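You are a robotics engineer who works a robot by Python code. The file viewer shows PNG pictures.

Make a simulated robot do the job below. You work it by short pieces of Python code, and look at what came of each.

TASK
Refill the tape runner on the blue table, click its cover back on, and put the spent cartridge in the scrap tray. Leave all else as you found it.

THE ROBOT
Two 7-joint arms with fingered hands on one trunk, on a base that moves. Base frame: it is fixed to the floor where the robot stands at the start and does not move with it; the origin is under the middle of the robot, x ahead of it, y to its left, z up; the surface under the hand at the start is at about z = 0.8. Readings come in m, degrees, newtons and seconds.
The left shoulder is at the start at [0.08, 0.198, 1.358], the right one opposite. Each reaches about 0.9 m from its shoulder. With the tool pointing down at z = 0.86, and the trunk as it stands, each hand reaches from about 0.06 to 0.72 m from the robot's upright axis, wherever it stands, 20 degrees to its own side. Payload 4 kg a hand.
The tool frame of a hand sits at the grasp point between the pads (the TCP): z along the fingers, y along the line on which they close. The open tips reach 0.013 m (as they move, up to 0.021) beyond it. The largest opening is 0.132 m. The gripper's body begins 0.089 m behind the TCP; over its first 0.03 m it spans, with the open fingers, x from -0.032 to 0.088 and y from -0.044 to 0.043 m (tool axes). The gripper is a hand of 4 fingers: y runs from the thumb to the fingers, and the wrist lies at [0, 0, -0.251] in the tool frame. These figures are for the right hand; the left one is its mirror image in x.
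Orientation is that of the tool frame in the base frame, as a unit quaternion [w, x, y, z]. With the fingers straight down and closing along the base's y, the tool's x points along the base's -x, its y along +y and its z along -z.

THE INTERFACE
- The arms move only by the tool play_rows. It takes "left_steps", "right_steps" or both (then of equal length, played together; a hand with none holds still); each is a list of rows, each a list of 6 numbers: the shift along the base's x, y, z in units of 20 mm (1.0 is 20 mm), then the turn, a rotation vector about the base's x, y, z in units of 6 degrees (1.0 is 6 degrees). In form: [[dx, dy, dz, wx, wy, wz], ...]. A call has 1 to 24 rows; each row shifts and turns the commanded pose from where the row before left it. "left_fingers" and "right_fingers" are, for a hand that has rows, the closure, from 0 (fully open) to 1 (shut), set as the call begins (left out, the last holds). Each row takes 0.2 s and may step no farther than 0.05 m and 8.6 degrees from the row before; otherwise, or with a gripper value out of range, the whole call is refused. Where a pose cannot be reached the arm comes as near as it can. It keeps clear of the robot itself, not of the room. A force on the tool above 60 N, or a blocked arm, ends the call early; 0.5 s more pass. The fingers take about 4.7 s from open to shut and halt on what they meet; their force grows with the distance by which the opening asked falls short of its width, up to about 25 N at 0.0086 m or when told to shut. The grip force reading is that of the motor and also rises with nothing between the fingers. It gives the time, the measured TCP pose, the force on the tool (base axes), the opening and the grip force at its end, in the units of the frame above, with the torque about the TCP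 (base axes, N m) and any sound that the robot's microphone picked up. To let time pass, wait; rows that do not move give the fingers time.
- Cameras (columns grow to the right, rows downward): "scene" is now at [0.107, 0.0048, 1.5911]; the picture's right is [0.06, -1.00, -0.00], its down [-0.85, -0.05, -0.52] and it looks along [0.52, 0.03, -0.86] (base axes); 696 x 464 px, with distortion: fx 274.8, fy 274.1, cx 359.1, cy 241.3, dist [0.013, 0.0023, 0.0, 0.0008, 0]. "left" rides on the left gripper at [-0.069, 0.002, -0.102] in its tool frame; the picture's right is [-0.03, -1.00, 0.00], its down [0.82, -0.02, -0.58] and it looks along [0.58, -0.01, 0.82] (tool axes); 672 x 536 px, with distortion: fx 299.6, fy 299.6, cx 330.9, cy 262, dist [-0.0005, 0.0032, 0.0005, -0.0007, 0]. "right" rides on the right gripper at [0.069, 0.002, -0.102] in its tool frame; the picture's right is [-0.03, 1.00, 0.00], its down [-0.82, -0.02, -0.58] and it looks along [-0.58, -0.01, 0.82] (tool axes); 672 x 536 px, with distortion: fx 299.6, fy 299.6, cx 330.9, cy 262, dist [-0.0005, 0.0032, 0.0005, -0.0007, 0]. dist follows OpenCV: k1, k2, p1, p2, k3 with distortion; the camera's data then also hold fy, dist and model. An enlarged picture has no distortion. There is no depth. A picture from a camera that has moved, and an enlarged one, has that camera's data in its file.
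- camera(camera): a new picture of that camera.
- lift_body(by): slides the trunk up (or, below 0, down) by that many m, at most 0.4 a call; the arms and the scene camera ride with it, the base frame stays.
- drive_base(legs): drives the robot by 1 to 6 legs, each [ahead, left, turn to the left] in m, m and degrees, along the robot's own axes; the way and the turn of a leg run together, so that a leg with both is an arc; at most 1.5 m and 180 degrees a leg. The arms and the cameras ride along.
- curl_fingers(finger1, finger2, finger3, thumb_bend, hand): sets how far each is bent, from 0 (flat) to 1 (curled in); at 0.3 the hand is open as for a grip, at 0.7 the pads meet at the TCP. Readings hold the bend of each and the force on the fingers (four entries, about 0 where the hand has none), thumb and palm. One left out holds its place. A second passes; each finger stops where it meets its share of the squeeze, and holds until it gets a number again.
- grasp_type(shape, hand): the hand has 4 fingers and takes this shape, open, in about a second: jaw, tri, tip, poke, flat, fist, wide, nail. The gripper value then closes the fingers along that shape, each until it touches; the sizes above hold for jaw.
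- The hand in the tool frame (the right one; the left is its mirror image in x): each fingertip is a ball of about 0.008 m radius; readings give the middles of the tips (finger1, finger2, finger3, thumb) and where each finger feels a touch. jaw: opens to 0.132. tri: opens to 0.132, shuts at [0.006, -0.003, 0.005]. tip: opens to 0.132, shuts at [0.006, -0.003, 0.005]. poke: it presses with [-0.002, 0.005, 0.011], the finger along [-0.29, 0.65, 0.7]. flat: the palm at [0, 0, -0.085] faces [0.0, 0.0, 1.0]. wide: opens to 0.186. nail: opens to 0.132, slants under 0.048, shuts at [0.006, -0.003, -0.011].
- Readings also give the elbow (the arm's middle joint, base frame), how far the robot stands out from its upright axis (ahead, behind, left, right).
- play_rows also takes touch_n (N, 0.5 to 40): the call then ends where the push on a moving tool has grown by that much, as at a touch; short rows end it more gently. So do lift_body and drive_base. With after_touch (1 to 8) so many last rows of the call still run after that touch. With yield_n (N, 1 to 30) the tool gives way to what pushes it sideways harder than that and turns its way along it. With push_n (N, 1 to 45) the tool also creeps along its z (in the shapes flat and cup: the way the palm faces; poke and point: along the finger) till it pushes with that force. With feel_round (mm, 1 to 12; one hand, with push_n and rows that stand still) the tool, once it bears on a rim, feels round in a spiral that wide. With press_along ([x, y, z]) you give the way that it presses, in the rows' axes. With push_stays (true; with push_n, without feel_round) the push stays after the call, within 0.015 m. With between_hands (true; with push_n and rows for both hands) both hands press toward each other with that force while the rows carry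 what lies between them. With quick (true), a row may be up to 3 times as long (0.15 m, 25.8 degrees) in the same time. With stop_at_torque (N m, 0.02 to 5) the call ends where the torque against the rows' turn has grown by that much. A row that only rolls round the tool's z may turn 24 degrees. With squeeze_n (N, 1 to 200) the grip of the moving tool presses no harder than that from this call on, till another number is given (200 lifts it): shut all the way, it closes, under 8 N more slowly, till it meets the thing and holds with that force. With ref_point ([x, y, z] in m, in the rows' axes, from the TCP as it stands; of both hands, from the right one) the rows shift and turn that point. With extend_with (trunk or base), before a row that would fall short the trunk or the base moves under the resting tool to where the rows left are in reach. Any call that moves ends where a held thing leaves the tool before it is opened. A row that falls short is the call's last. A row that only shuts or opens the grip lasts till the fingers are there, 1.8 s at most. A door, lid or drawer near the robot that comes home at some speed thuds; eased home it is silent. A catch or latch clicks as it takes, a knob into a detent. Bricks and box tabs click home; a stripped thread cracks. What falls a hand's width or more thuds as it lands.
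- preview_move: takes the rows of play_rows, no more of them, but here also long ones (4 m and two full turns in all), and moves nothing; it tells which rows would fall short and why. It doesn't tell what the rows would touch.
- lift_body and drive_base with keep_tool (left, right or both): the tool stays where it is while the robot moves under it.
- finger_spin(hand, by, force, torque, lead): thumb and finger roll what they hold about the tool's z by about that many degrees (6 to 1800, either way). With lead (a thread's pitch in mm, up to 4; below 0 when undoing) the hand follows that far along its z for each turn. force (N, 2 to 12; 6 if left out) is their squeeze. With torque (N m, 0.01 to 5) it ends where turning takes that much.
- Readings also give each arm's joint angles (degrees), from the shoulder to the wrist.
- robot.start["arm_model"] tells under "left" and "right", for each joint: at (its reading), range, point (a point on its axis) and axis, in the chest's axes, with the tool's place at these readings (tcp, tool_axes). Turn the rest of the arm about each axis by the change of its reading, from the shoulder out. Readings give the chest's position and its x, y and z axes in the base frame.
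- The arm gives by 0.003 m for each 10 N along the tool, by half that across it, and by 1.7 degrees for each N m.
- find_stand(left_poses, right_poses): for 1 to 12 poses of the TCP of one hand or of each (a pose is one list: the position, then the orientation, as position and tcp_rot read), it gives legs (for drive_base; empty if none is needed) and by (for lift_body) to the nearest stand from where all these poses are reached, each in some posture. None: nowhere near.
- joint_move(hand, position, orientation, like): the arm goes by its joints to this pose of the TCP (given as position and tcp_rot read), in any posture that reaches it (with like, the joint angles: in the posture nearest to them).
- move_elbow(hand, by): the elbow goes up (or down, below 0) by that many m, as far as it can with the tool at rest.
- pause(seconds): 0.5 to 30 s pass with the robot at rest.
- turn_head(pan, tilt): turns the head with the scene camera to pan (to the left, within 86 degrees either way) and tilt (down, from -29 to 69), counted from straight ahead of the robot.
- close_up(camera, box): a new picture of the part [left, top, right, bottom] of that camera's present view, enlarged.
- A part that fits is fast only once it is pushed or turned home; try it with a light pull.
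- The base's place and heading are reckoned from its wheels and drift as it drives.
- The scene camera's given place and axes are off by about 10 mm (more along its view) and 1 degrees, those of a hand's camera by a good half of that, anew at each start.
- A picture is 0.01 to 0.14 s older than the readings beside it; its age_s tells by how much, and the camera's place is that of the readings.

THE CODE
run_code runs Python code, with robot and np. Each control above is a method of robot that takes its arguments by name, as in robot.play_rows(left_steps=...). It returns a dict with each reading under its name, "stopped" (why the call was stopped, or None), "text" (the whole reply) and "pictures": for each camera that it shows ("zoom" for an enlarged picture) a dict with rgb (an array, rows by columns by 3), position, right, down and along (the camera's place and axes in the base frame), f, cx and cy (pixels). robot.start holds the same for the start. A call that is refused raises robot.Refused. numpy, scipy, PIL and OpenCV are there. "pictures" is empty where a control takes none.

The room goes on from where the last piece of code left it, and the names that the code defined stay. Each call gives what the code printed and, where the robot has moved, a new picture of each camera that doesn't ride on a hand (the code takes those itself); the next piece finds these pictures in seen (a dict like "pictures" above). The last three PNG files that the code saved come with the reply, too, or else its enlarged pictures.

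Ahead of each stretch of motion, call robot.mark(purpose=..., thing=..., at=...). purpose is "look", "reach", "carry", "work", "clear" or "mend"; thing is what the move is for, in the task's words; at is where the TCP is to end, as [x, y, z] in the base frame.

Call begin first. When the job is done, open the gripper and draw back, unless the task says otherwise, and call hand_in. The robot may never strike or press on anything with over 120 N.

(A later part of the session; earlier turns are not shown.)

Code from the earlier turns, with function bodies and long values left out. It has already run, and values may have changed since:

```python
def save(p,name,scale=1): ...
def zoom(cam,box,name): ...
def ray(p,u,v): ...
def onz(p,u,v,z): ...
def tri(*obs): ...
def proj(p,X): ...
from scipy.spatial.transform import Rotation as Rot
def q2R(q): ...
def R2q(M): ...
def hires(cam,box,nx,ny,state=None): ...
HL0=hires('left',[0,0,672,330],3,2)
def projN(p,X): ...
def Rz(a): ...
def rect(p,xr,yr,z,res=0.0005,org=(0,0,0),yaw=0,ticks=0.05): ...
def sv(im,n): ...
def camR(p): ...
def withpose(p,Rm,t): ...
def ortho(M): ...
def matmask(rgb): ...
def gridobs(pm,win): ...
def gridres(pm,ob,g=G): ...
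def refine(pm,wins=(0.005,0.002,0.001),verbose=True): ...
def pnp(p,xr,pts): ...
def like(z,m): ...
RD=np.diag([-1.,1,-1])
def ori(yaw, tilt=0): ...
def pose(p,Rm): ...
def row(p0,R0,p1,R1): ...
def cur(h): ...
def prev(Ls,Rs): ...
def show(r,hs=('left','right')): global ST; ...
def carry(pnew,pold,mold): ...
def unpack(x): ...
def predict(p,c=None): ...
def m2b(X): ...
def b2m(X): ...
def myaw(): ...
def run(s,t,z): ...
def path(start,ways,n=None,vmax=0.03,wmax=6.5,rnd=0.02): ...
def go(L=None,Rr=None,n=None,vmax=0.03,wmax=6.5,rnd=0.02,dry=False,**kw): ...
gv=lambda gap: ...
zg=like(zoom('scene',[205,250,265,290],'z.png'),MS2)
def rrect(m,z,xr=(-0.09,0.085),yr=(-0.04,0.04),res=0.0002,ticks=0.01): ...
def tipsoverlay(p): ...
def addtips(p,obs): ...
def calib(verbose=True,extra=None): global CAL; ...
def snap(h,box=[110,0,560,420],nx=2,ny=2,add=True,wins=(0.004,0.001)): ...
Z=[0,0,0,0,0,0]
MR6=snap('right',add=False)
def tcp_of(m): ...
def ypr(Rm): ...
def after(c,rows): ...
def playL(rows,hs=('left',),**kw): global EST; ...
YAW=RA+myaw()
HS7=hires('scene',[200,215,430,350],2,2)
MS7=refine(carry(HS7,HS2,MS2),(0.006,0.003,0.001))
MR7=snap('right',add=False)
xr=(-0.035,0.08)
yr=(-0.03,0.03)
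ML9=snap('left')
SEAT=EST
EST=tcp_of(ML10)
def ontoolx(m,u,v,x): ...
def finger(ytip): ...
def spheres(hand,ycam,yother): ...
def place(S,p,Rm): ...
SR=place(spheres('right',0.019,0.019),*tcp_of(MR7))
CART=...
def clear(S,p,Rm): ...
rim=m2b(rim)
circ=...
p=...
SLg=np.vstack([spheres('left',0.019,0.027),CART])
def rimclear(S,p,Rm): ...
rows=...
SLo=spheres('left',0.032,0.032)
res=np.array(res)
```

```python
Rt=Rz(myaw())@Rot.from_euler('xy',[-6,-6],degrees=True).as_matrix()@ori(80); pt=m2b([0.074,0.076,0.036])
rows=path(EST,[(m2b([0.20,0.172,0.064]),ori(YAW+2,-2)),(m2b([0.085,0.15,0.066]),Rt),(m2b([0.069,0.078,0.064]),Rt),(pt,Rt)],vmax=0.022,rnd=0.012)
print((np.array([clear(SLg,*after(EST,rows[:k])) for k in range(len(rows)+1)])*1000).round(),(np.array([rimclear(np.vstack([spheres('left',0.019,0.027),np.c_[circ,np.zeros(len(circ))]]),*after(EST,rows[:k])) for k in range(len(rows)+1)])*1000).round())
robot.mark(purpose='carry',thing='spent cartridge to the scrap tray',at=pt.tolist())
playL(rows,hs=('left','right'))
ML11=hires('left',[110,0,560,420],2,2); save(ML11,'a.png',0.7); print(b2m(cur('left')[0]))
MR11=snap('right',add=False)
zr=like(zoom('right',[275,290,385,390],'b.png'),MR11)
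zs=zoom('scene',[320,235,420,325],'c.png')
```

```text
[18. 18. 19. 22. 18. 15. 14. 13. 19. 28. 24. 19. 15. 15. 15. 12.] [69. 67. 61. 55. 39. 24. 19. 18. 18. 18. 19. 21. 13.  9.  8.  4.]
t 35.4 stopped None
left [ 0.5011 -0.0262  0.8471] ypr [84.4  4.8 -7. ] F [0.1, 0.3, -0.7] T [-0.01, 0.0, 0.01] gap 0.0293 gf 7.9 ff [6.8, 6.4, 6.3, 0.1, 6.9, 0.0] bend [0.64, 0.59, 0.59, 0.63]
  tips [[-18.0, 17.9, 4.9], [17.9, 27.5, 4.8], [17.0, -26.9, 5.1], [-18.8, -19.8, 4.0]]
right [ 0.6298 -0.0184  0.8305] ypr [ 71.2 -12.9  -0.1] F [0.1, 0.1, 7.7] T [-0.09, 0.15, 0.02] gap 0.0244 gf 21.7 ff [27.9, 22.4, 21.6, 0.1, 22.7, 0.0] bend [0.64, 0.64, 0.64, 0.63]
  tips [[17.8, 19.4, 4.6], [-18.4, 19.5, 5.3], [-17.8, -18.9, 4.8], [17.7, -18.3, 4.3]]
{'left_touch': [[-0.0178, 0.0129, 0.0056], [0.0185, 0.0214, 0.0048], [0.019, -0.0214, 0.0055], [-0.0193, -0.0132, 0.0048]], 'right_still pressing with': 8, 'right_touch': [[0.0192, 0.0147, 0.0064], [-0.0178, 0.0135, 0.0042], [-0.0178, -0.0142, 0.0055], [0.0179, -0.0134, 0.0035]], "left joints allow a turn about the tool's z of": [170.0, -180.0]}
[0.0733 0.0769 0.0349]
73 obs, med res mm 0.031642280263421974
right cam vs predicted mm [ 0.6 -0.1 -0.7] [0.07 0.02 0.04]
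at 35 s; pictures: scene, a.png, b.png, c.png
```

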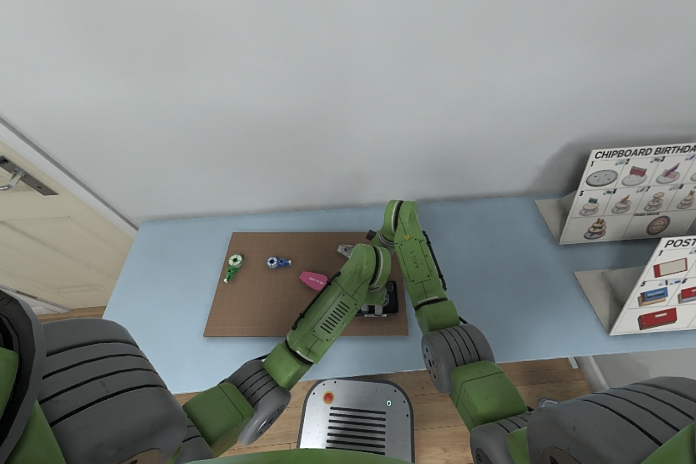

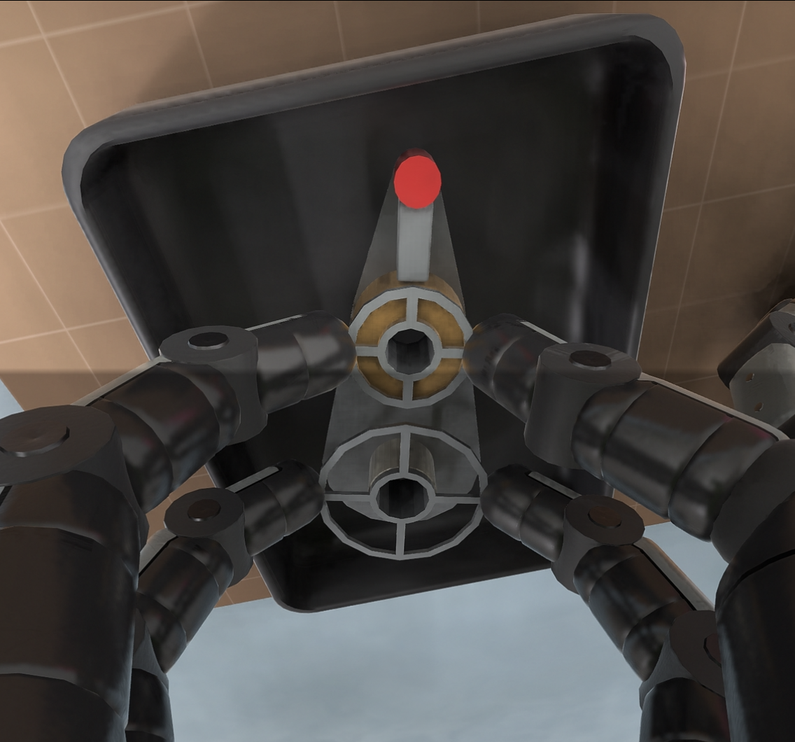

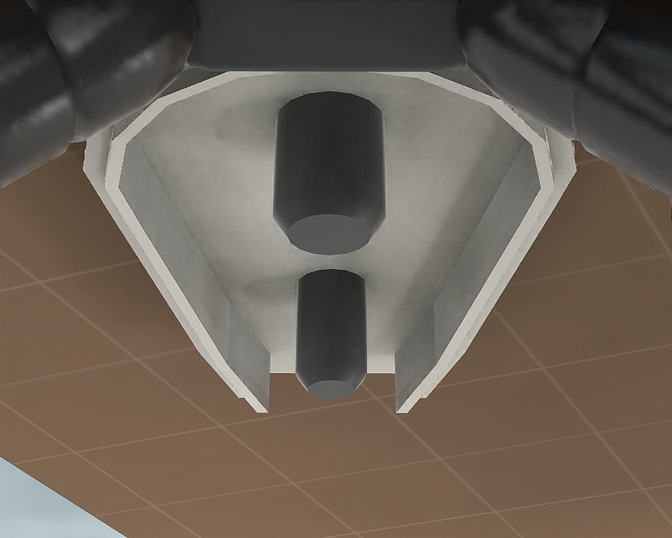

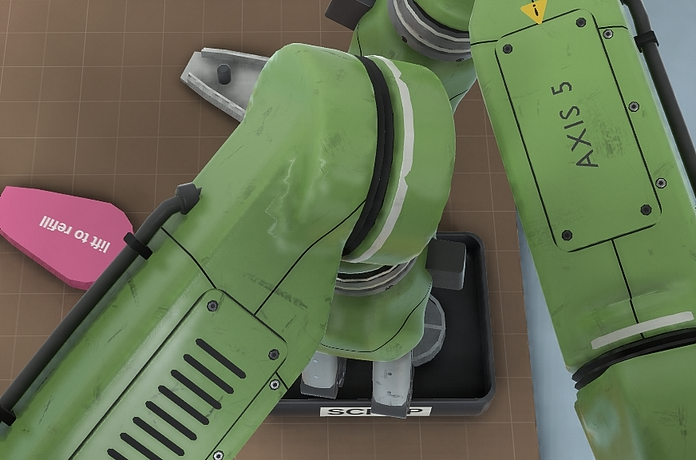

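```python
HS11=hires('scene',[200,215,430,350],2,2); MS11=refine(carry(HS11,HS7,MS7),(0.006,0.003,0.001))
zg2=like(zoom('scene',[210,250,260,288],'z.png'),MS11)
def reproj(m,P,z): return onz(m,*projN(m,np.array(P)),z)
gb=reproj(zg,[0.1986,0.4955,0.018],0.0168); gs=reproj(zg,[0.1622,0.5034,0.018],0.0168)
GA=np.degrees(np.arctan2(*(gs-gb)[1::-1])); GC=np.r_[gb[:2],0]; print(gb,gs,GA,np.linalg.norm(gs-gb))
def grn(s,t,z): return m2b(GC)+Rz(GA+myaw())@np.array([s,t,z])
robot.mark(purpose='clear',thing='spent cartridge',at=m2b([0.068,0.082,0.064]).tolist())
playL([Z],left_fingers=gv(0.049))
pg=grn(0.0188,0,0.022); Rg=ori(GA+myaw())
rows=path(EST,[(m2b([0.068,0.082,0.064]),Rt),(m2b([0.08,0.15,0.075]),ori(92,-3)),(pg+[0,0,0.05],Rg),(pg+[0,0,0.012],Rg)],vmax=0.032,wmax=6.5,rnd=0.015)
print((np.array([clear(SLo,*after(EST,rows[:k])) for k in range(len(rows)+1)])*1000).round())
robot.mark(purpose='reach',thing='new cartridge (green refill)',at=pg.tolist())
playL(rows,left_fingers=gv(0.058))
ML12=snap('left',wins=(0.007,0.003,0.001)); EST=tcp_of(ML12); print(EST[0]-pg,ypr(EST[1]),ypr(Rg))
save(ML12,'a.png',0.7)
def grect(m,z,xr=(-0.035,0.08),yr=(-0.04,0.04),res=0.00015): return rect(m,xr,yr,z,res,org=GC,yaw=GA,ticks=0.01)
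sv(np.hstack([grect(ML12,0.0168),grect(zg2,0.0168)]),'b.png')
zs=zoom('scene',[290,230,420,325],'c.png')
```

```text
315 obs, med res mm 0.0735640312697905
[0.1992 0.4961 0.0168] [0.1628 0.504  0.0168] 167.75483244660637 0.03730754849126707
t 36.8 stopped None
left [ 0.5013 -0.0262  0.8475] ypr [84.4  4.8 -7. ] F [0.9, 0.4, -0.1] T [0.0, -0.01, -0.04] gap 0.0501 gf 0.0 ff [0.0, 0.4, 0.0, 0.0, 0.0, 0.0] bend [0.55, 0.54, 0.55, 0.55]
  tips [[-19.0, 31.3, 5.1], [18.0, 34.5, 5.5], [17.8, -32.7, 4.8], [-18.9, -32.5, 5.5]]
{'left_mean force': [0.16, -0.07, -0.05], 'left_touch': [None, [0.0185, 0.0452, 0.0043], None, None], 'right_mean force': [-0.05, -0.03, 7.43], 'right_still pressing with': 8, 'right_touch': [[0.0187, 0.0144, 0.0056], [-0.0176, 0.0138, 0.005], [-0.018, -0.0143, 0.0051], [0.0174, -0.0139, 0.0039]], "left joints allow a turn about the tool's z of": [170.0, -180.0]}
[ 10.  14.  13.  17.  29.  47.  74. 103. 129. 145. 163. 182. 204. 227.
 251. 277. 304. 326. 326. 326.]
t 41.2 stopped None
left [0.5737 0.4127 0.8449] ypr [172.5  -0.1   0. ] F [0.2, 0.6, -0.2] T [-0.02, -0.01, -0.07] gap 0.0583 gf 0.0 ff [0.0, 0.0, 0.0, 0.0, 0.0, 0.0] bend [0.53, 0.52, 0.53, 0.52]
  tips [[-17.6, 37.0, 5.6], [17.4, 37.6, 5.4], [17.7, -37.2, 5.1], [-18.8, -37.2, 4.5]]
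{'right_still pressing with': 8, 'right_touch': [[0.0191, 0.0151, 0.0064], [-0.0181, 0.0136, 0.0047], [-0.0182, -0.0141, 0.0055], [0.0184, -0.0138, 0.0033]], "left joints allow a turn about the tool's z of": [190.0, -170.0]}
48 obs, med res mm 0.022402851342945285
left cam vs predicted mm [-0.5 -0.5  0.4] [-0.07  0.08  0.05]
[-0.0005  0.0003  0.0113] [172.6   -0.17   0.09] [172.66   0.     0.  ]
at 41 s; pictures: scene, a.png, b.png, c.png
```

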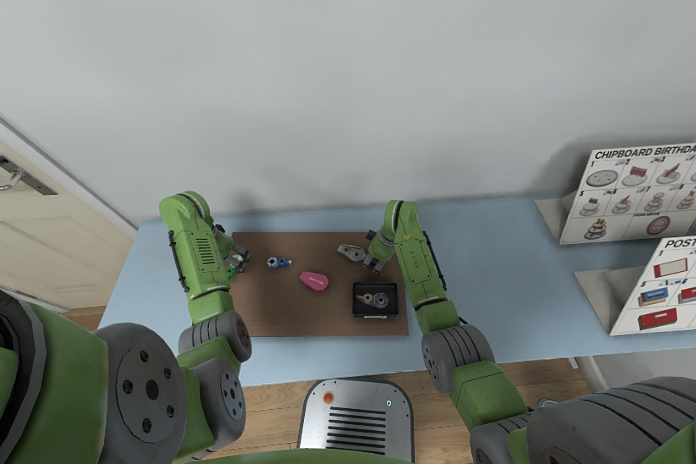

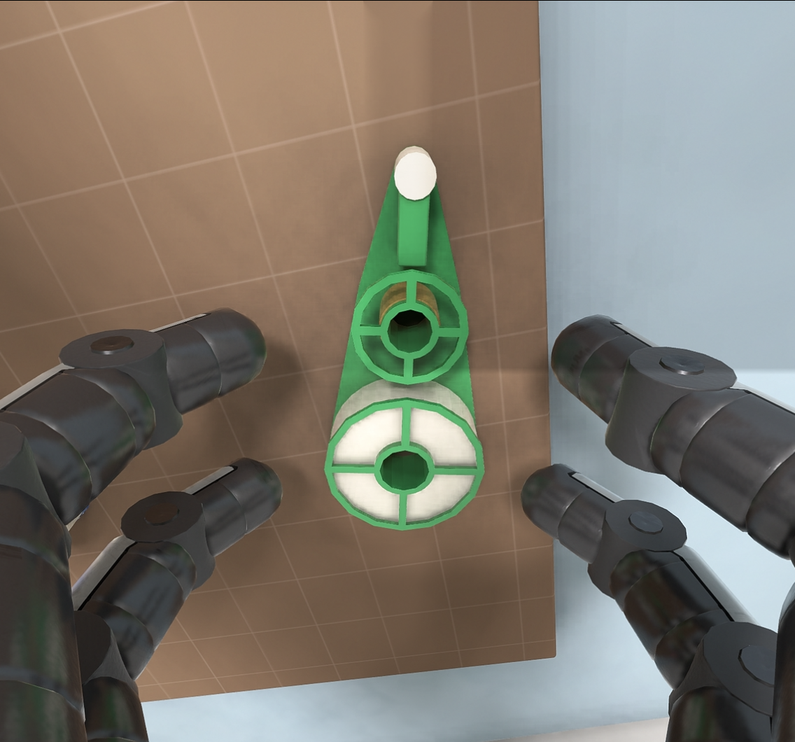

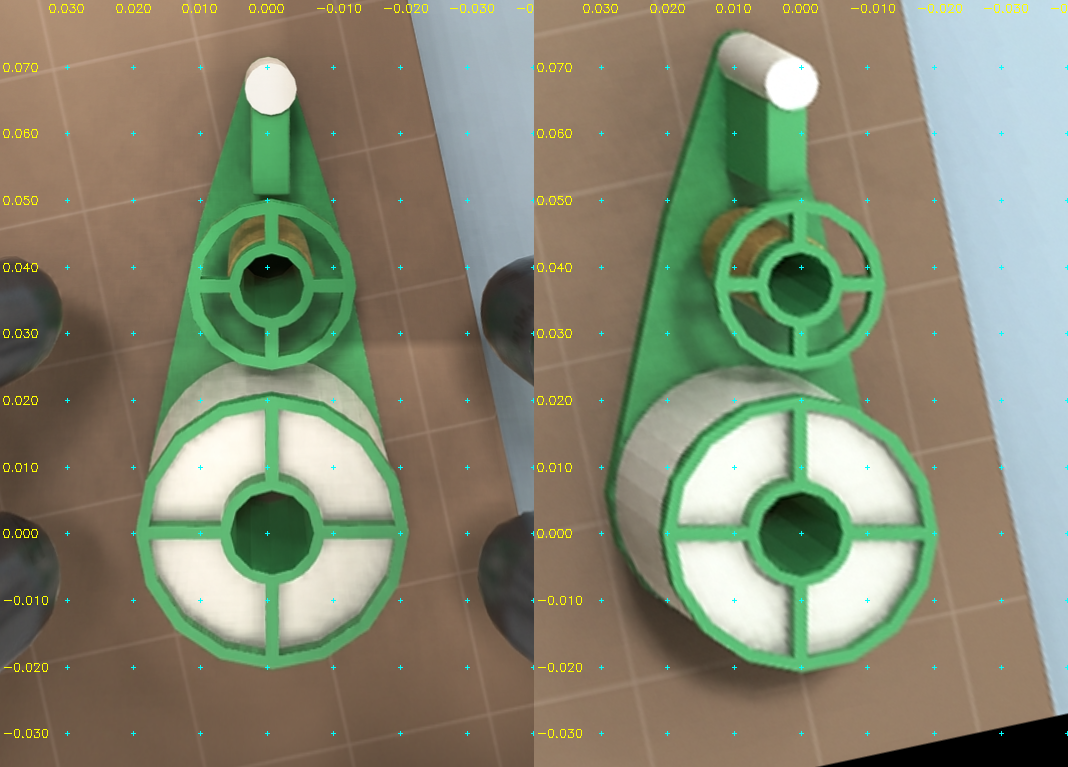

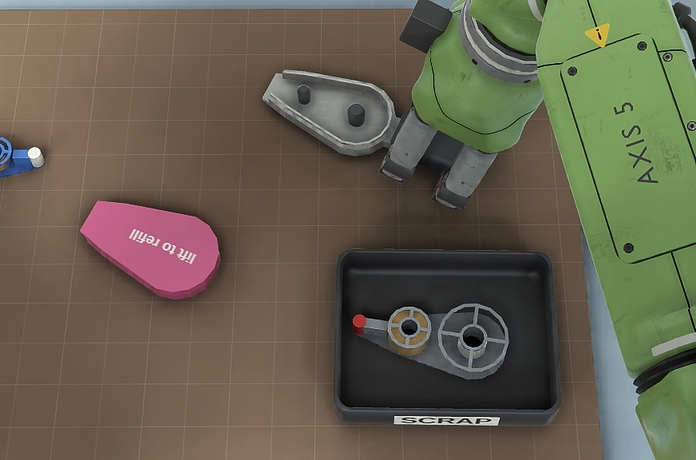

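```python
pg=grn(0.0191,-0.0007,0.0221)
playL(path(EST,[(pg,Rg)],n=3))
playL([Z],left_fingers=1.0,squeeze_n=8)
ML13=snap('left'); EST=tcp_of(ML13); print(EST[0]-pg,ypr(EST[1]))
save(ML13,'a.png',0.7)
def inhand(m,z,xr=(-0.05,0.06),yr=(-0.035,0.035),res=0.00015):
    # frame: x toward the nose, y left, z up, origin at the TCP
    Rh,th=CAL['left']; return rect(withpose(m,RD@Rh,RD@th),xr,yr,z,res,ticks=0.01)
a,b=inhand(ML9,-0.0049),inhand(ML13,-0.0049)
sv(np.hstack([a,b,a//2+b//2]),'b.png')
HS13=hires('scene',[200,215,430,350],2,2); MS13=refine(carry(HS13,HS11,MS11),(0.006,0.003,0.001))
zs=like(zoom('scene',[330,238,372,268],'z.png'),MS13); MR13=snap('right',add=False); zr=like(zoom('right',[275,290,385,390],'z.png'),MR13)
sv(np.hstack([rrect(m,z,xr,yr,0.00015) for z in (0.0155,0.011) for m in (zs,zr)]),'c.png')
save(ML13,'a.png',0.7); sv(np.hstack([a,b,a//2+b//2]),'b.png')
```

```text
t 42.7 stopped None
left [0.5743 0.4097 0.8348] ypr [172.5  -0.1   0. ] F [-0.2, 1.0, -0.1] T [0.0, 0.03, 0.01] gap 0.0583 gf 0.1 ff [0.0, 0.0, 0.0, 0.1, 0.0, 0.1] bend [0.53, 0.52, 0.53, 0.52]
  tips [[-17.6, 37.0, 5.6], [17.4, 37.6, 5.4], [17.7, -37.2, 5.1], [-18.8, -37.2, 4.5]]
{'right_still pressing with': 8, 'right_touch': [[0.0192, 0.0146, 0.0065], [-0.0189, 0.0138, 0.0063], [-0.0178, -0.0136, 0.0043], [0.0181, -0.0138, 0.0041]], "left joints allow a turn about the tool's z of": [190.0, -160.0]}
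t 45.0 stopped None
left [0.5745 0.4097 0.8352] ypr [172.5  -0.1   0. ] F [-1.4, -0.2, 0.8] T [-0.01, -0.02, 0.02] gap 0.0282 gf 8.2 ff [6.2, 6.5, 5.9, 0.0, 6.7, 0.0] bend [0.64, 0.59, 0.59, 0.63]
  tips [[-17.9, 18.5, 5.4], [18.0, 26.2, 4.8], [18.0, -26.8, 5.4], [-19.2, -19.6, 4.8]]
{'left_mean force': [0.1, 0.12, 0.27], 'left_touch': [[-0.019, 0.0139, 0.0071], [0.0197, 0.0215, 0.0069], [0.0189, -0.0204, 0.0058], [-0.0194, -0.0134, 0.0073]], 'right_mean force': [-0.08, -1.51, 7.58], 'right_still pressing with': 8, 'right_touch': [[0.0183, 0.0149, 0.0054], [-0.0171, 0.0142, 0.0056], [-0.0181, -0.0141, 0.0053], [0.0183, -0.0143, 0.0039]], "left joints allow a turn about the tool's z of": [190.0, -160.0]}
37 obs, med res mm 0.026462531613646867
left cam vs predicted mm [-1.1  1.6  0. ] [-0.06  0.04  0.02]
[-0.0001 -0.0013  0.0012] [172.56  -0.14   0.07]
346 obs, med res mm 0.08253008620519309
76 obs, med res mm 0.03395972436263592
right cam vs predicted mm [ 0.7 -0.2 -0.7] [0.09 0.07 0.07]
at 45 s; pictures: scene, c.png, a.png, b.png
```

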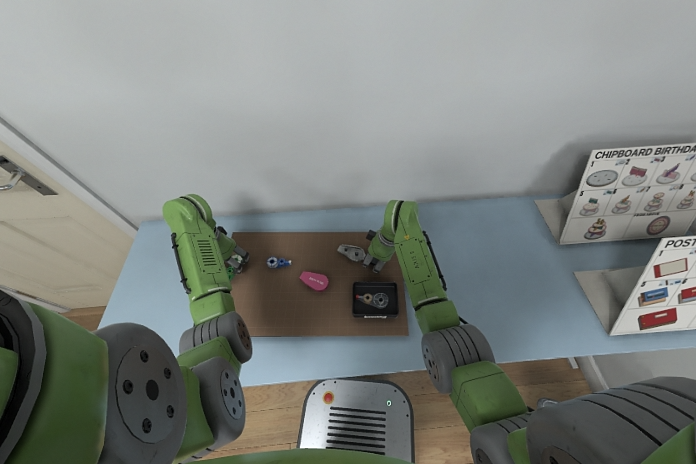

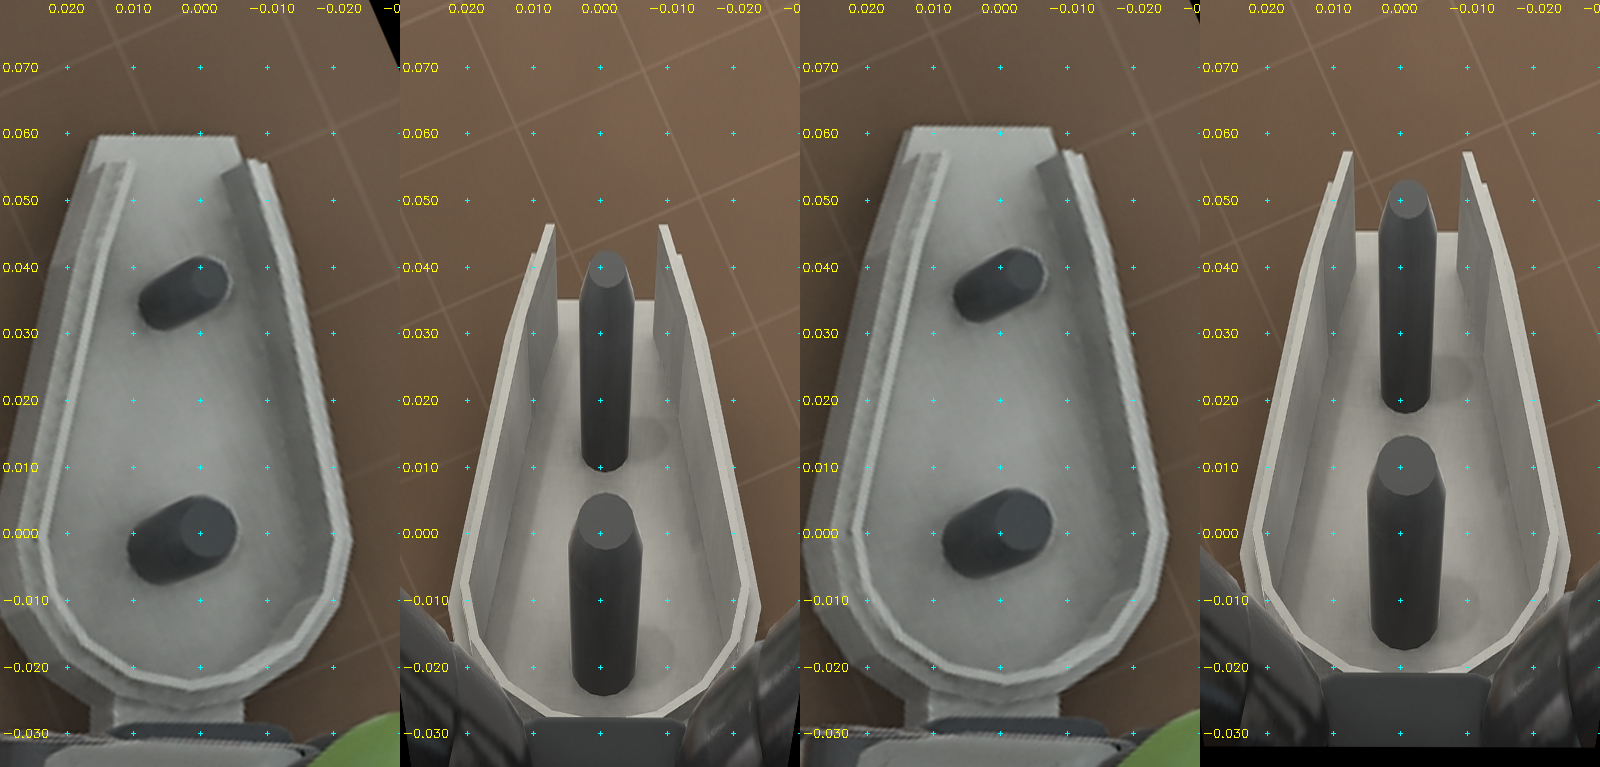

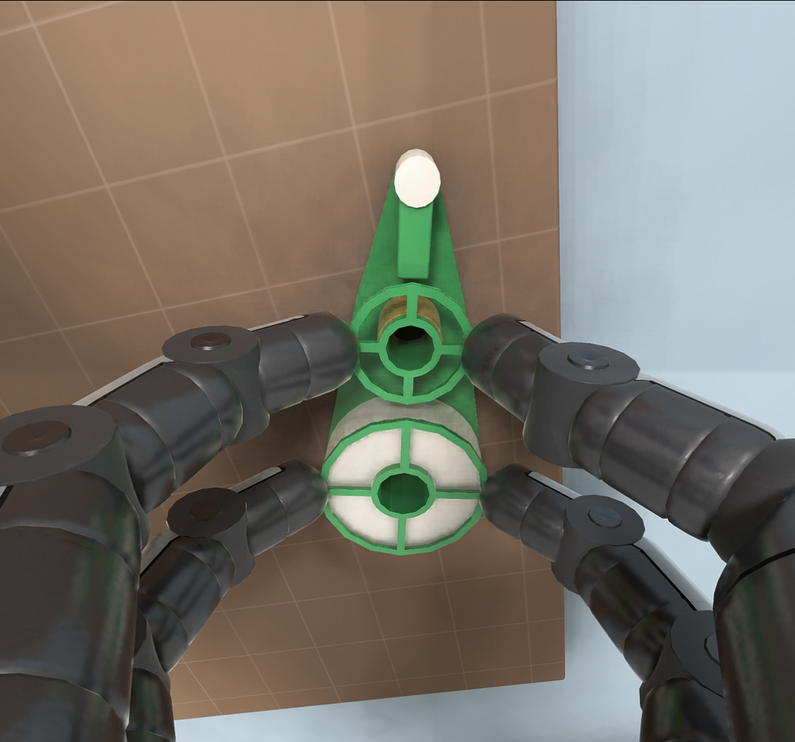

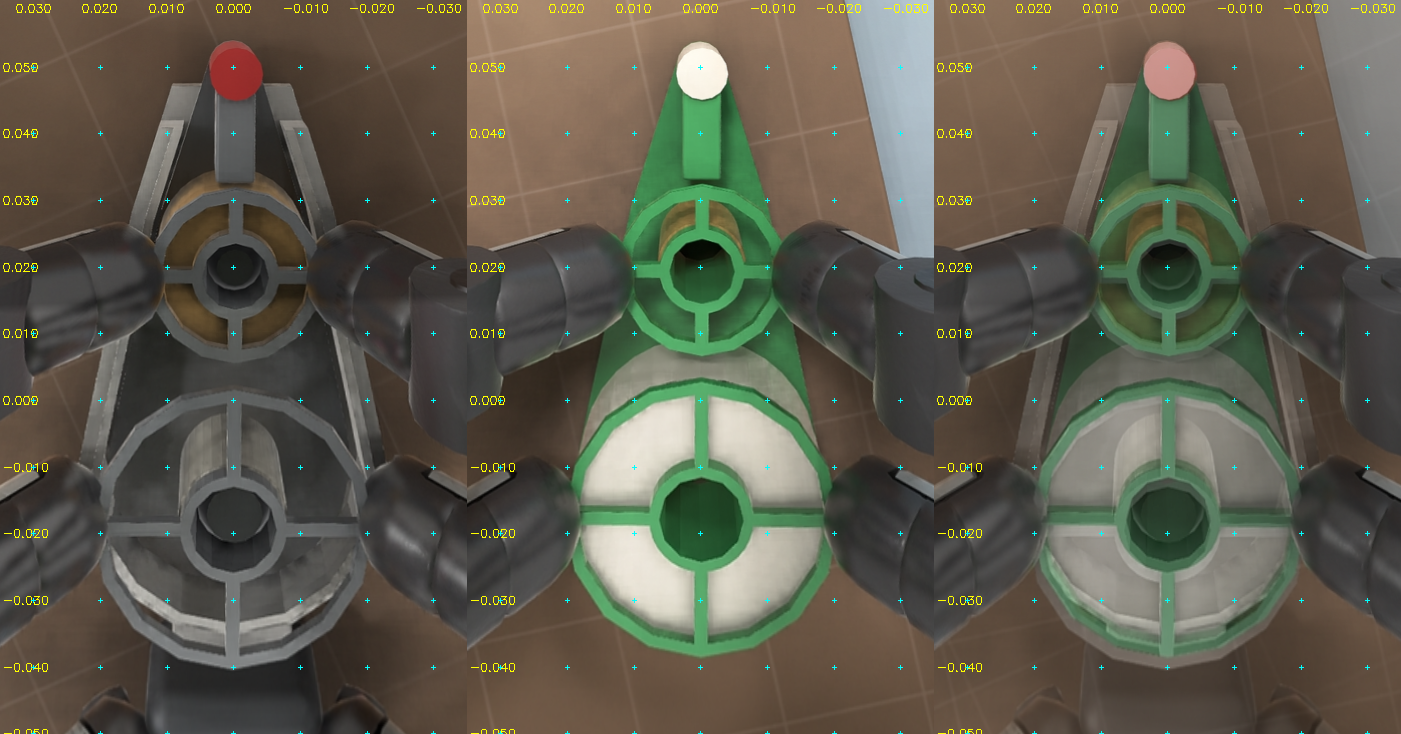

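```python
ph=SEAT[0]+[0,0,0.023]; Rs_=ori(YAW)
robot.mark(purpose='carry',thing='new cartridge onto the tape runner spindles',at=(SEAT[0]+[0,0,0.002]).tolist())
rows=[[0,0,0.2,0,0,0]]; rows+=path(after(EST,rows),[(EST[0]+[0,0,0.04],EST[1]),(ph+[0,0,0.018],Rs_),(ph,Rs_)],vmax=0.025,wmax=6.8,rnd=0.015)
playL(rows)
ML14=snap('left'); EST=tcp_of(ML14); print(Rz(-YAW)@(EST[0]-SEAT[0]),ypr(EST[1]),ypr(SEAT[1]))
save(ML14,'a.png',0.7)
a,b=inhand(ML9,-0.0049),inhand(ML14,-0.0068)
sv(np.hstack([inhand(ML13,-0.0068),b,a//2+b//2]),'b.png')
zr14=like(zoom('right',[255,285,405,425],'c.png'),MR13)
```

```text
t 48.5 stopped stopped in row 16 (left hand): the held thing left the tool; the commanded pose is now the measured one
left [0.6355 0.1458 0.8761] ypr [97.   0.2  0. ] F [0.6, -0.8, 0.3] T [0.02, 0.01, 0.02] gap 0.0053 gf 0.1 ff [0.1, 0.0, 0.0, 0.0, 0.1, 0.0] bend [0.69, 0.66, 0.66, 0.7]
  tips [[-17.9, 8.4, 4.9], [17.4, 13.8, 5.2], [18.5, -15.1, 4.5], [-19.2, -8.4, 5.2]]
{'right_still pressing with': 8, 'right_touch': [[0.0192, 0.0147, 0.0061], [-0.0179, 0.0143, 0.0043], [-0.0178, -0.014, 0.0052], [0.0177, -0.0144, 0.0043]], "left joints allow a turn about the tool's z of": [140.0, -210.0], 'stopped in row 16 (left hand)': 'the held thing left the tool; the commanded pose is now the measured one'}
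50 obs, med res mm 0.06038975396641111
left cam vs predicted mm [-0.8 -0.1 -0.1] [-0.01 -0.05  0.13]
[0.0793 0.0484 0.0403] [97.1   0.18 -0.04] [70.93 -0.16 -0.15]
at 49 s; pictures: scene, a.png, b.png, c.png
```

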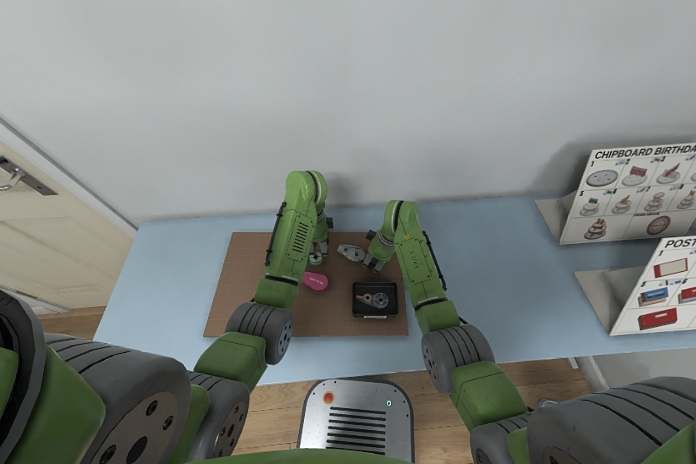

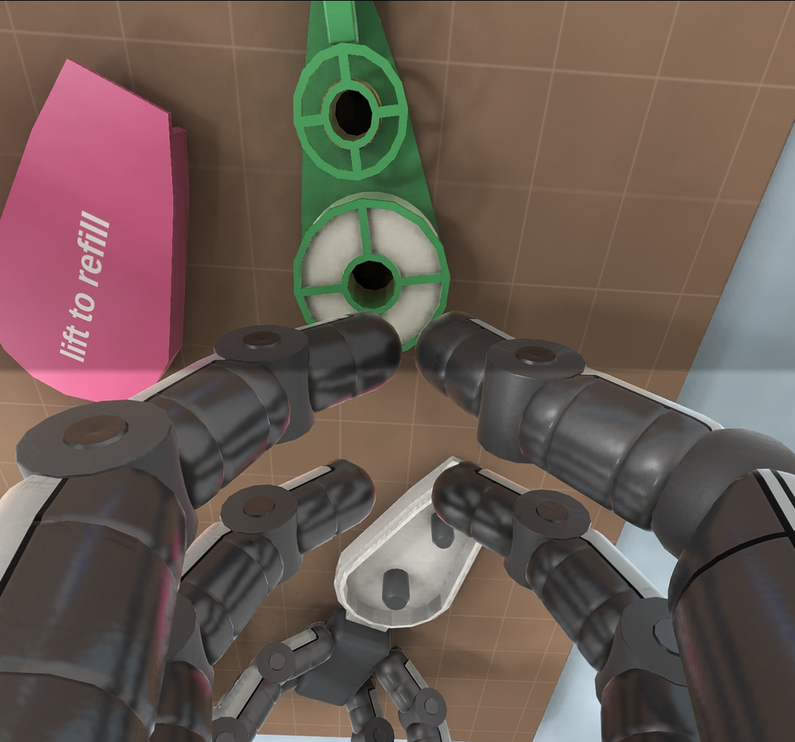

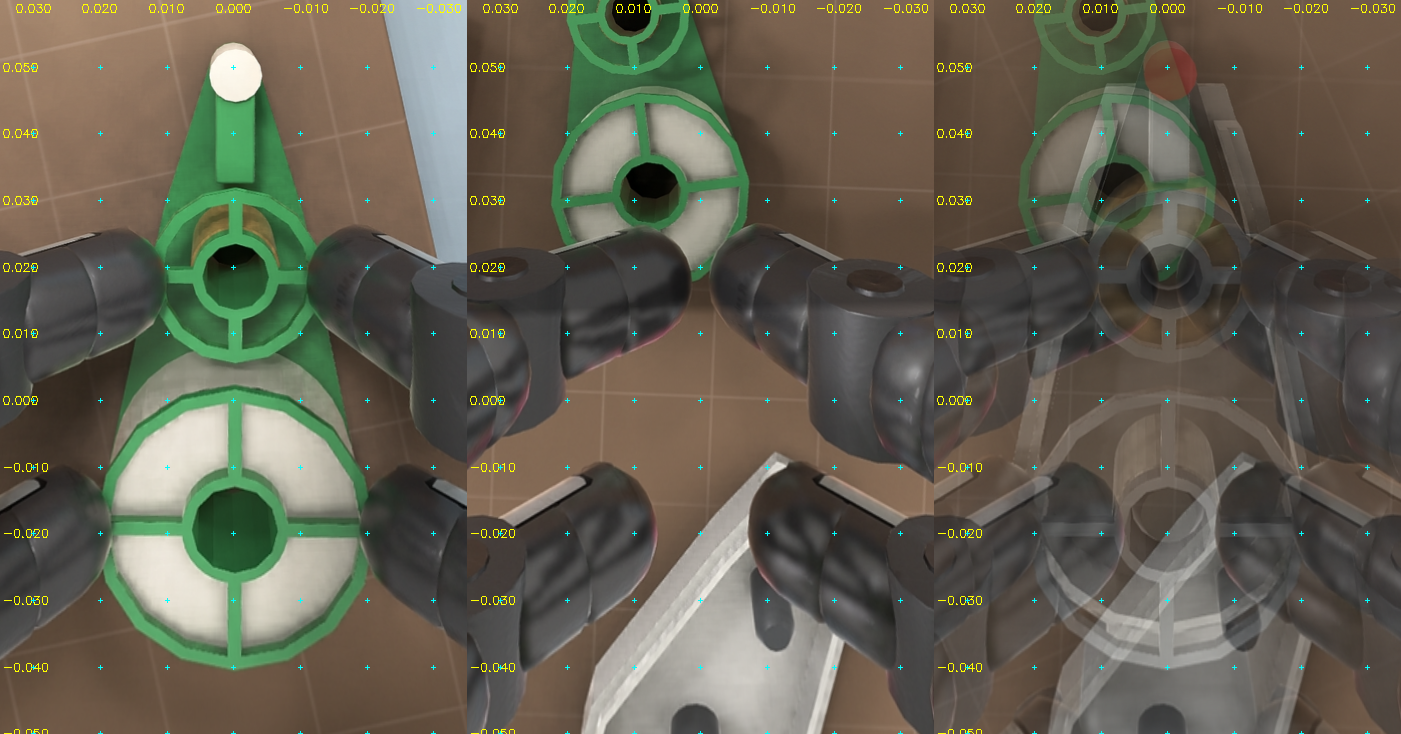

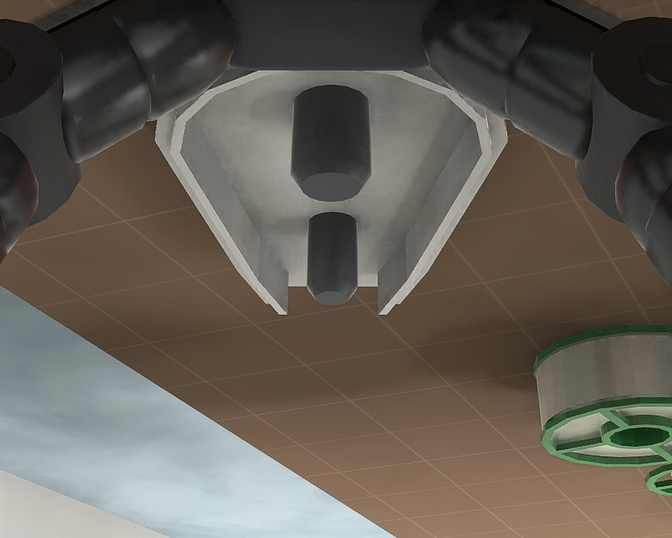

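```python
HS14=hires('scene',[200,215,430,350],2,2); MS14=refine(carry(HS14,HS13,MS13),(0.006,0.003,0.001))
gb=onz(ML14,372/0.7,283/0.7,0.0162); gs=onz(ML14,351/0.7,116/0.7,0.0162)
GA=np.degrees(np.arctan2(*(gs-gb)[1::-1])); GC=np.r_[gb[:2],0]; print(gb,gs,GA,np.linalg.norm(gs-gb), b2m(grn(0.072,0,0)))
zq=like(zoom('right',[340,330,500,450],'z.png'),MR13)
sv(np.hstack([grect(ML14,0.0162),grect(zq,0.0162),grect(ML14,0.0162)//2+grect(zq,0.0162)//2]),'a.png')
save(zq,'b.png'); save(HS14,'c.png',0.8)
```

```text
245 obs, med res mm 0.09687588673910896
[0.2095 0.2526 0.0162] [0.2035 0.2888 0.0162] 99.41149341123854 0.0367534124082547 [ 0.1979  0.3224 -0.    ]
at 49 s; pictures: a.png, b.png, c.png
```

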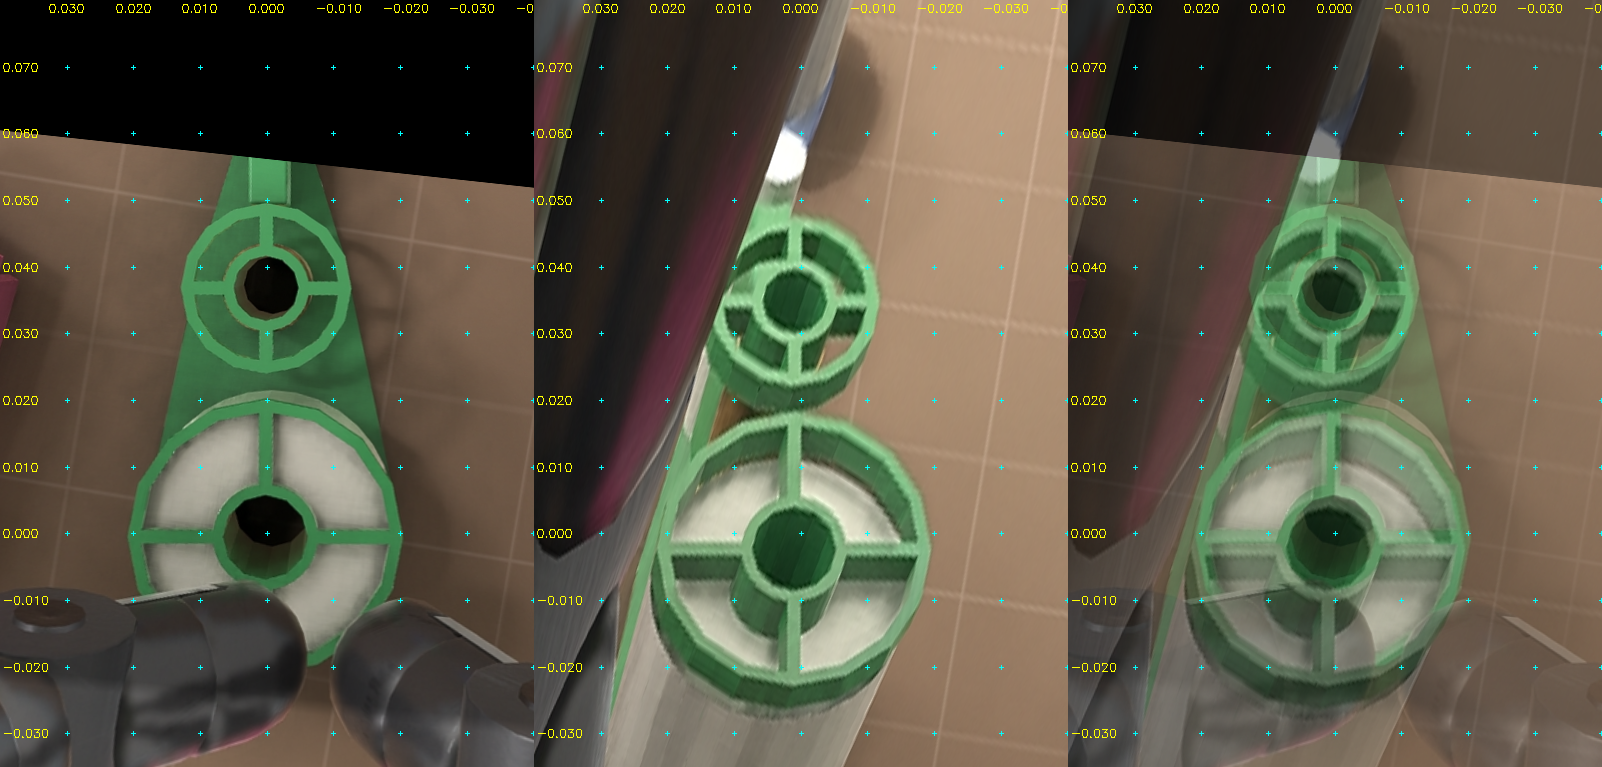

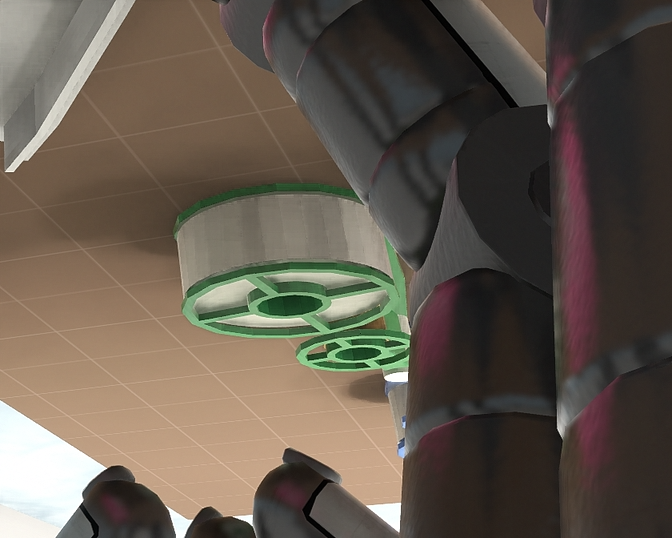

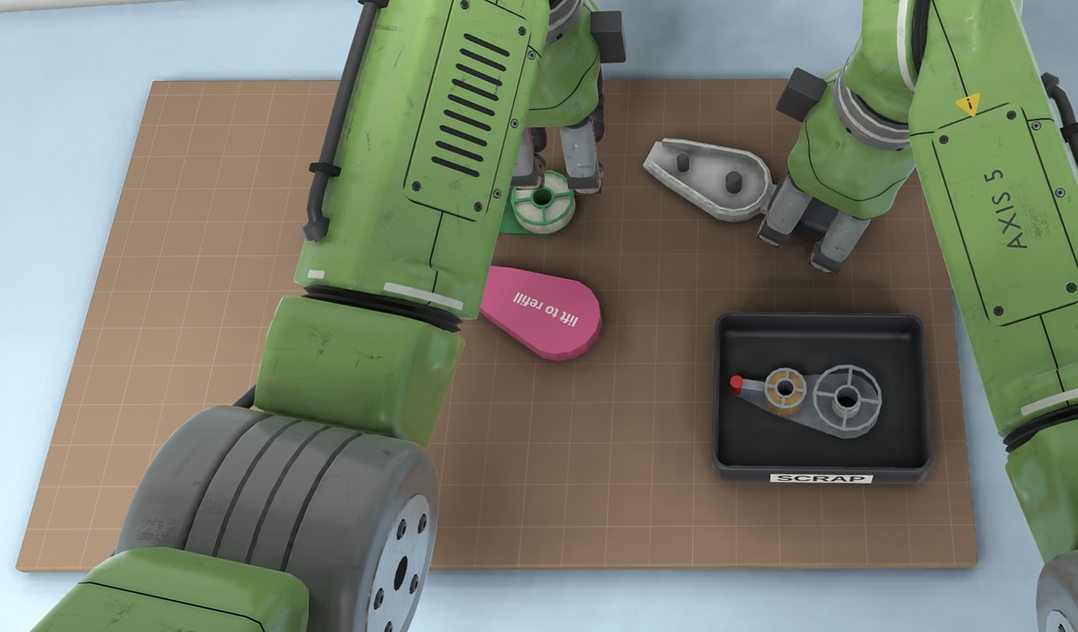

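```python
gb=reproj(ML14,GC+Rz(GA)@[-0.0005,0.0003,0.0162],0.0156); gs=reproj(ML14,GC+Rz(GA)@[0.0368,0.0002,0.0162],0.0156)
GA=np.degrees(np.arctan2(*(gs-gb)[1::-1])); GC=np.r_[gb[:2],0]
pg=grn(0.0189,0,0.0205); Rg=ori(GA+myaw())
robot.mark(purpose='mend',thing='new cartridge: pick it up again',at=pg.tolist())
playL(path(EST,[(pg+[0,0,0.036],Rg),(pg+[0,0,0.003],Rg)],n=13,rnd=0.01),left_fingers=gv(0.049))
ML15=snap('left'); EST=tcp_of(ML15); print(Rz(-GA-myaw())@(EST[0]-pg),ypr(EST[1]),ypr(Rg))
save(ML15,'a.png',0.7); sv(grect(ML15,0.0156,(-0.035,0.095),(-0.05,0.05)),'b.png')
```

```text
t 51.6 stopped None
left [0.6196 0.1815 0.8348] ypr [104.1  -0.    0.2] F [0.1, -1.0, -0.2] T [-0.01, 0.03, 0.01] gap 0.0476 gf 0.0 ff [0.0, 0.1, 0.0, 0.1, 0.0, 0.0] bend [0.55, 0.55, 0.55, 0.56]
  tips [[-18.2, 31.9, 6.3], [18.4, 31.4, 4.6], [17.4, -32.7, 5.1], [-18.9, -33.0, 6.3]]
{'right_still pressing with': 8, 'right_touch': [[0.02, 0.015, 0.0067], [-0.0184, 0.0138, 0.0049], [-0.0182, -0.0136, 0.0055], [0.0183, -0.0134, 0.0038]], "left joints allow a turn about the tool's z of": [150.0, -200.0]}
46 obs, med res mm 0.06958302063188315
left cam vs predicted mm [-0.6 -0.2  0.6] [-0.03 -0.11  0.01]
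[ 0.0001 -0.0002  0.0033] [104.06   0.03   0.06] [104.16   0.     0.  ]
at 52 s; pictures: scene, a.png, b.png
```

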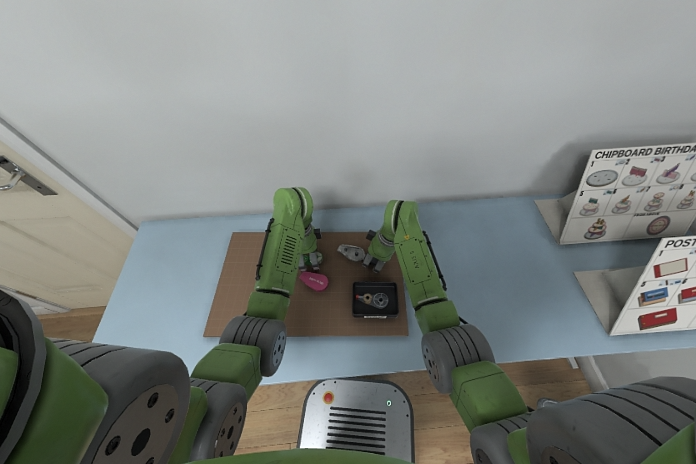

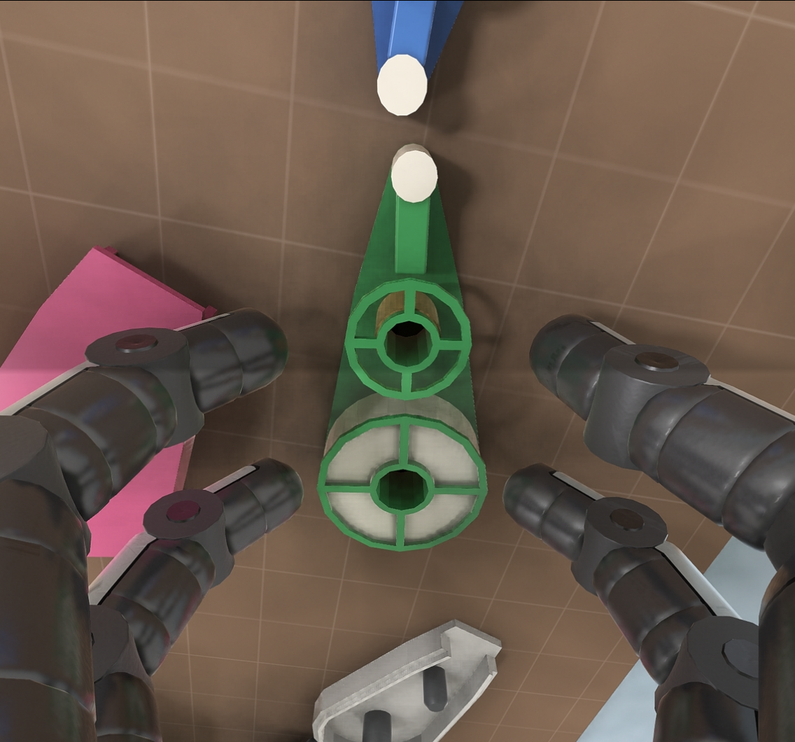

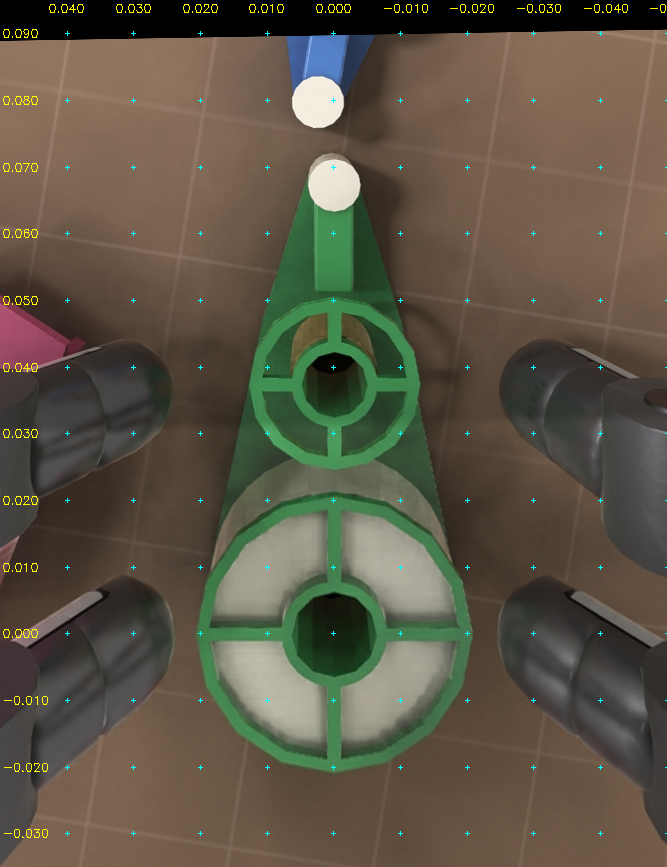

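```python
playL(path(EST,[(pg,Rg)],n=2))
ML16=snap('left'); EST=tcp_of(ML16); e=Rz(-GA-myaw())@(EST[0]-pg); print(e,ypr(EST[1]),ypr(Rg))
if -0.0009<e[2]<0.0005:
    playL([Z],left_fingers=1.0,squeeze_n=7)
    ML16=snap('left',add=False); EST=tcp_of(ML16); print(Rz(-GA-myaw())@(EST[0]-pg))
save(ML16,'a.png',0.7)
a,b=inhand(ML9,-0.0049),inhand(ML16,-0.0049)
sv(np.hstack([a,b,a//2+b//2]),'b.png')
```

```text
t 52.4 stopped None
left [0.6196 0.1805 0.8322] ypr [104.1  -0.    0.2] F [-0.1, -0.7, 0.0] T [0.03, 0.0, 0.01] gap 0.0476 gf 0.0 ff [0.0, 0.0, 0.1, 0.0, 0.1, 0.1] bend [0.55, 0.55, 0.55, 0.56]
  tips [[-18.2, 31.9, 6.3], [18.4, 31.4, 4.6], [17.4, -32.7, 5.1], [-18.9, -33.0, 6.3]]
{'right_still pressing with': 8, 'right_touch': [[0.0191, 0.0148, 0.0061], [-0.0184, 0.014, 0.0037], [-0.0175, -0.0137, 0.0055], [0.0178, -0.014, 0.004]], "left joints allow a turn about the tool's z of": [150.0, -200.0]}
42 obs, med res mm 0.08272156711428003
left cam vs predicted mm [-0.9  1.4 -0.6] [-0.03 -0.13 -0.01]
[ 0.0007  0.     -0.0006] [104.05   0.03   0.04] [104.16   0.     0.  ]
t 54.0 stopped None
left [0.6195 0.1805 0.8321] ypr [104.1  -0.    0.2] F [-0.9, 0.2, 0.5] T [0.01, 0.02, -0.03] gap 0.0262 gf 6.9 ff [6.6, 6.2, 6.2, 0.0, 6.8, 0.1] bend [0.63, 0.59, 0.59, 0.64]
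  tips [[-18.0, 18.7, 5.5], [19.0, 27.5, 5.4], [17.7, -27.1, 5.0], [-19.5, -17.4, 4.6]]
{'left_mean force': [-0.22, 0.02, 0.28], 'left_touch': [[-0.0185, 0.0127, 0.005], [0.0189, 0.0216, 0.0052], [0.0183, -0.0214, 0.0048], [-0.0191, -0.013, 0.0044]], 'right_mean force': [0.12, -0.5, 7.53], 'right_still pressing with': 8, 'right_touch': [[0.0189, 0.0144, 0.0057], [-0.0175, 0.0147, 0.0049], [-0.0179, -0.0139, 0.005], [0.0179, -0.014, 0.004]], "left joints allow a turn about the tool's z of": [150.0, -200.0]}
42 obs, med res mm 0.08214091957035874
left cam vs predicted mm [-0.9  1.3 -0.5] [-0.03 -0.11 -0.01]
[ 0.0007  0.0002 -0.0007]
at 54 s; pictures: scene, a.png, b.png
```

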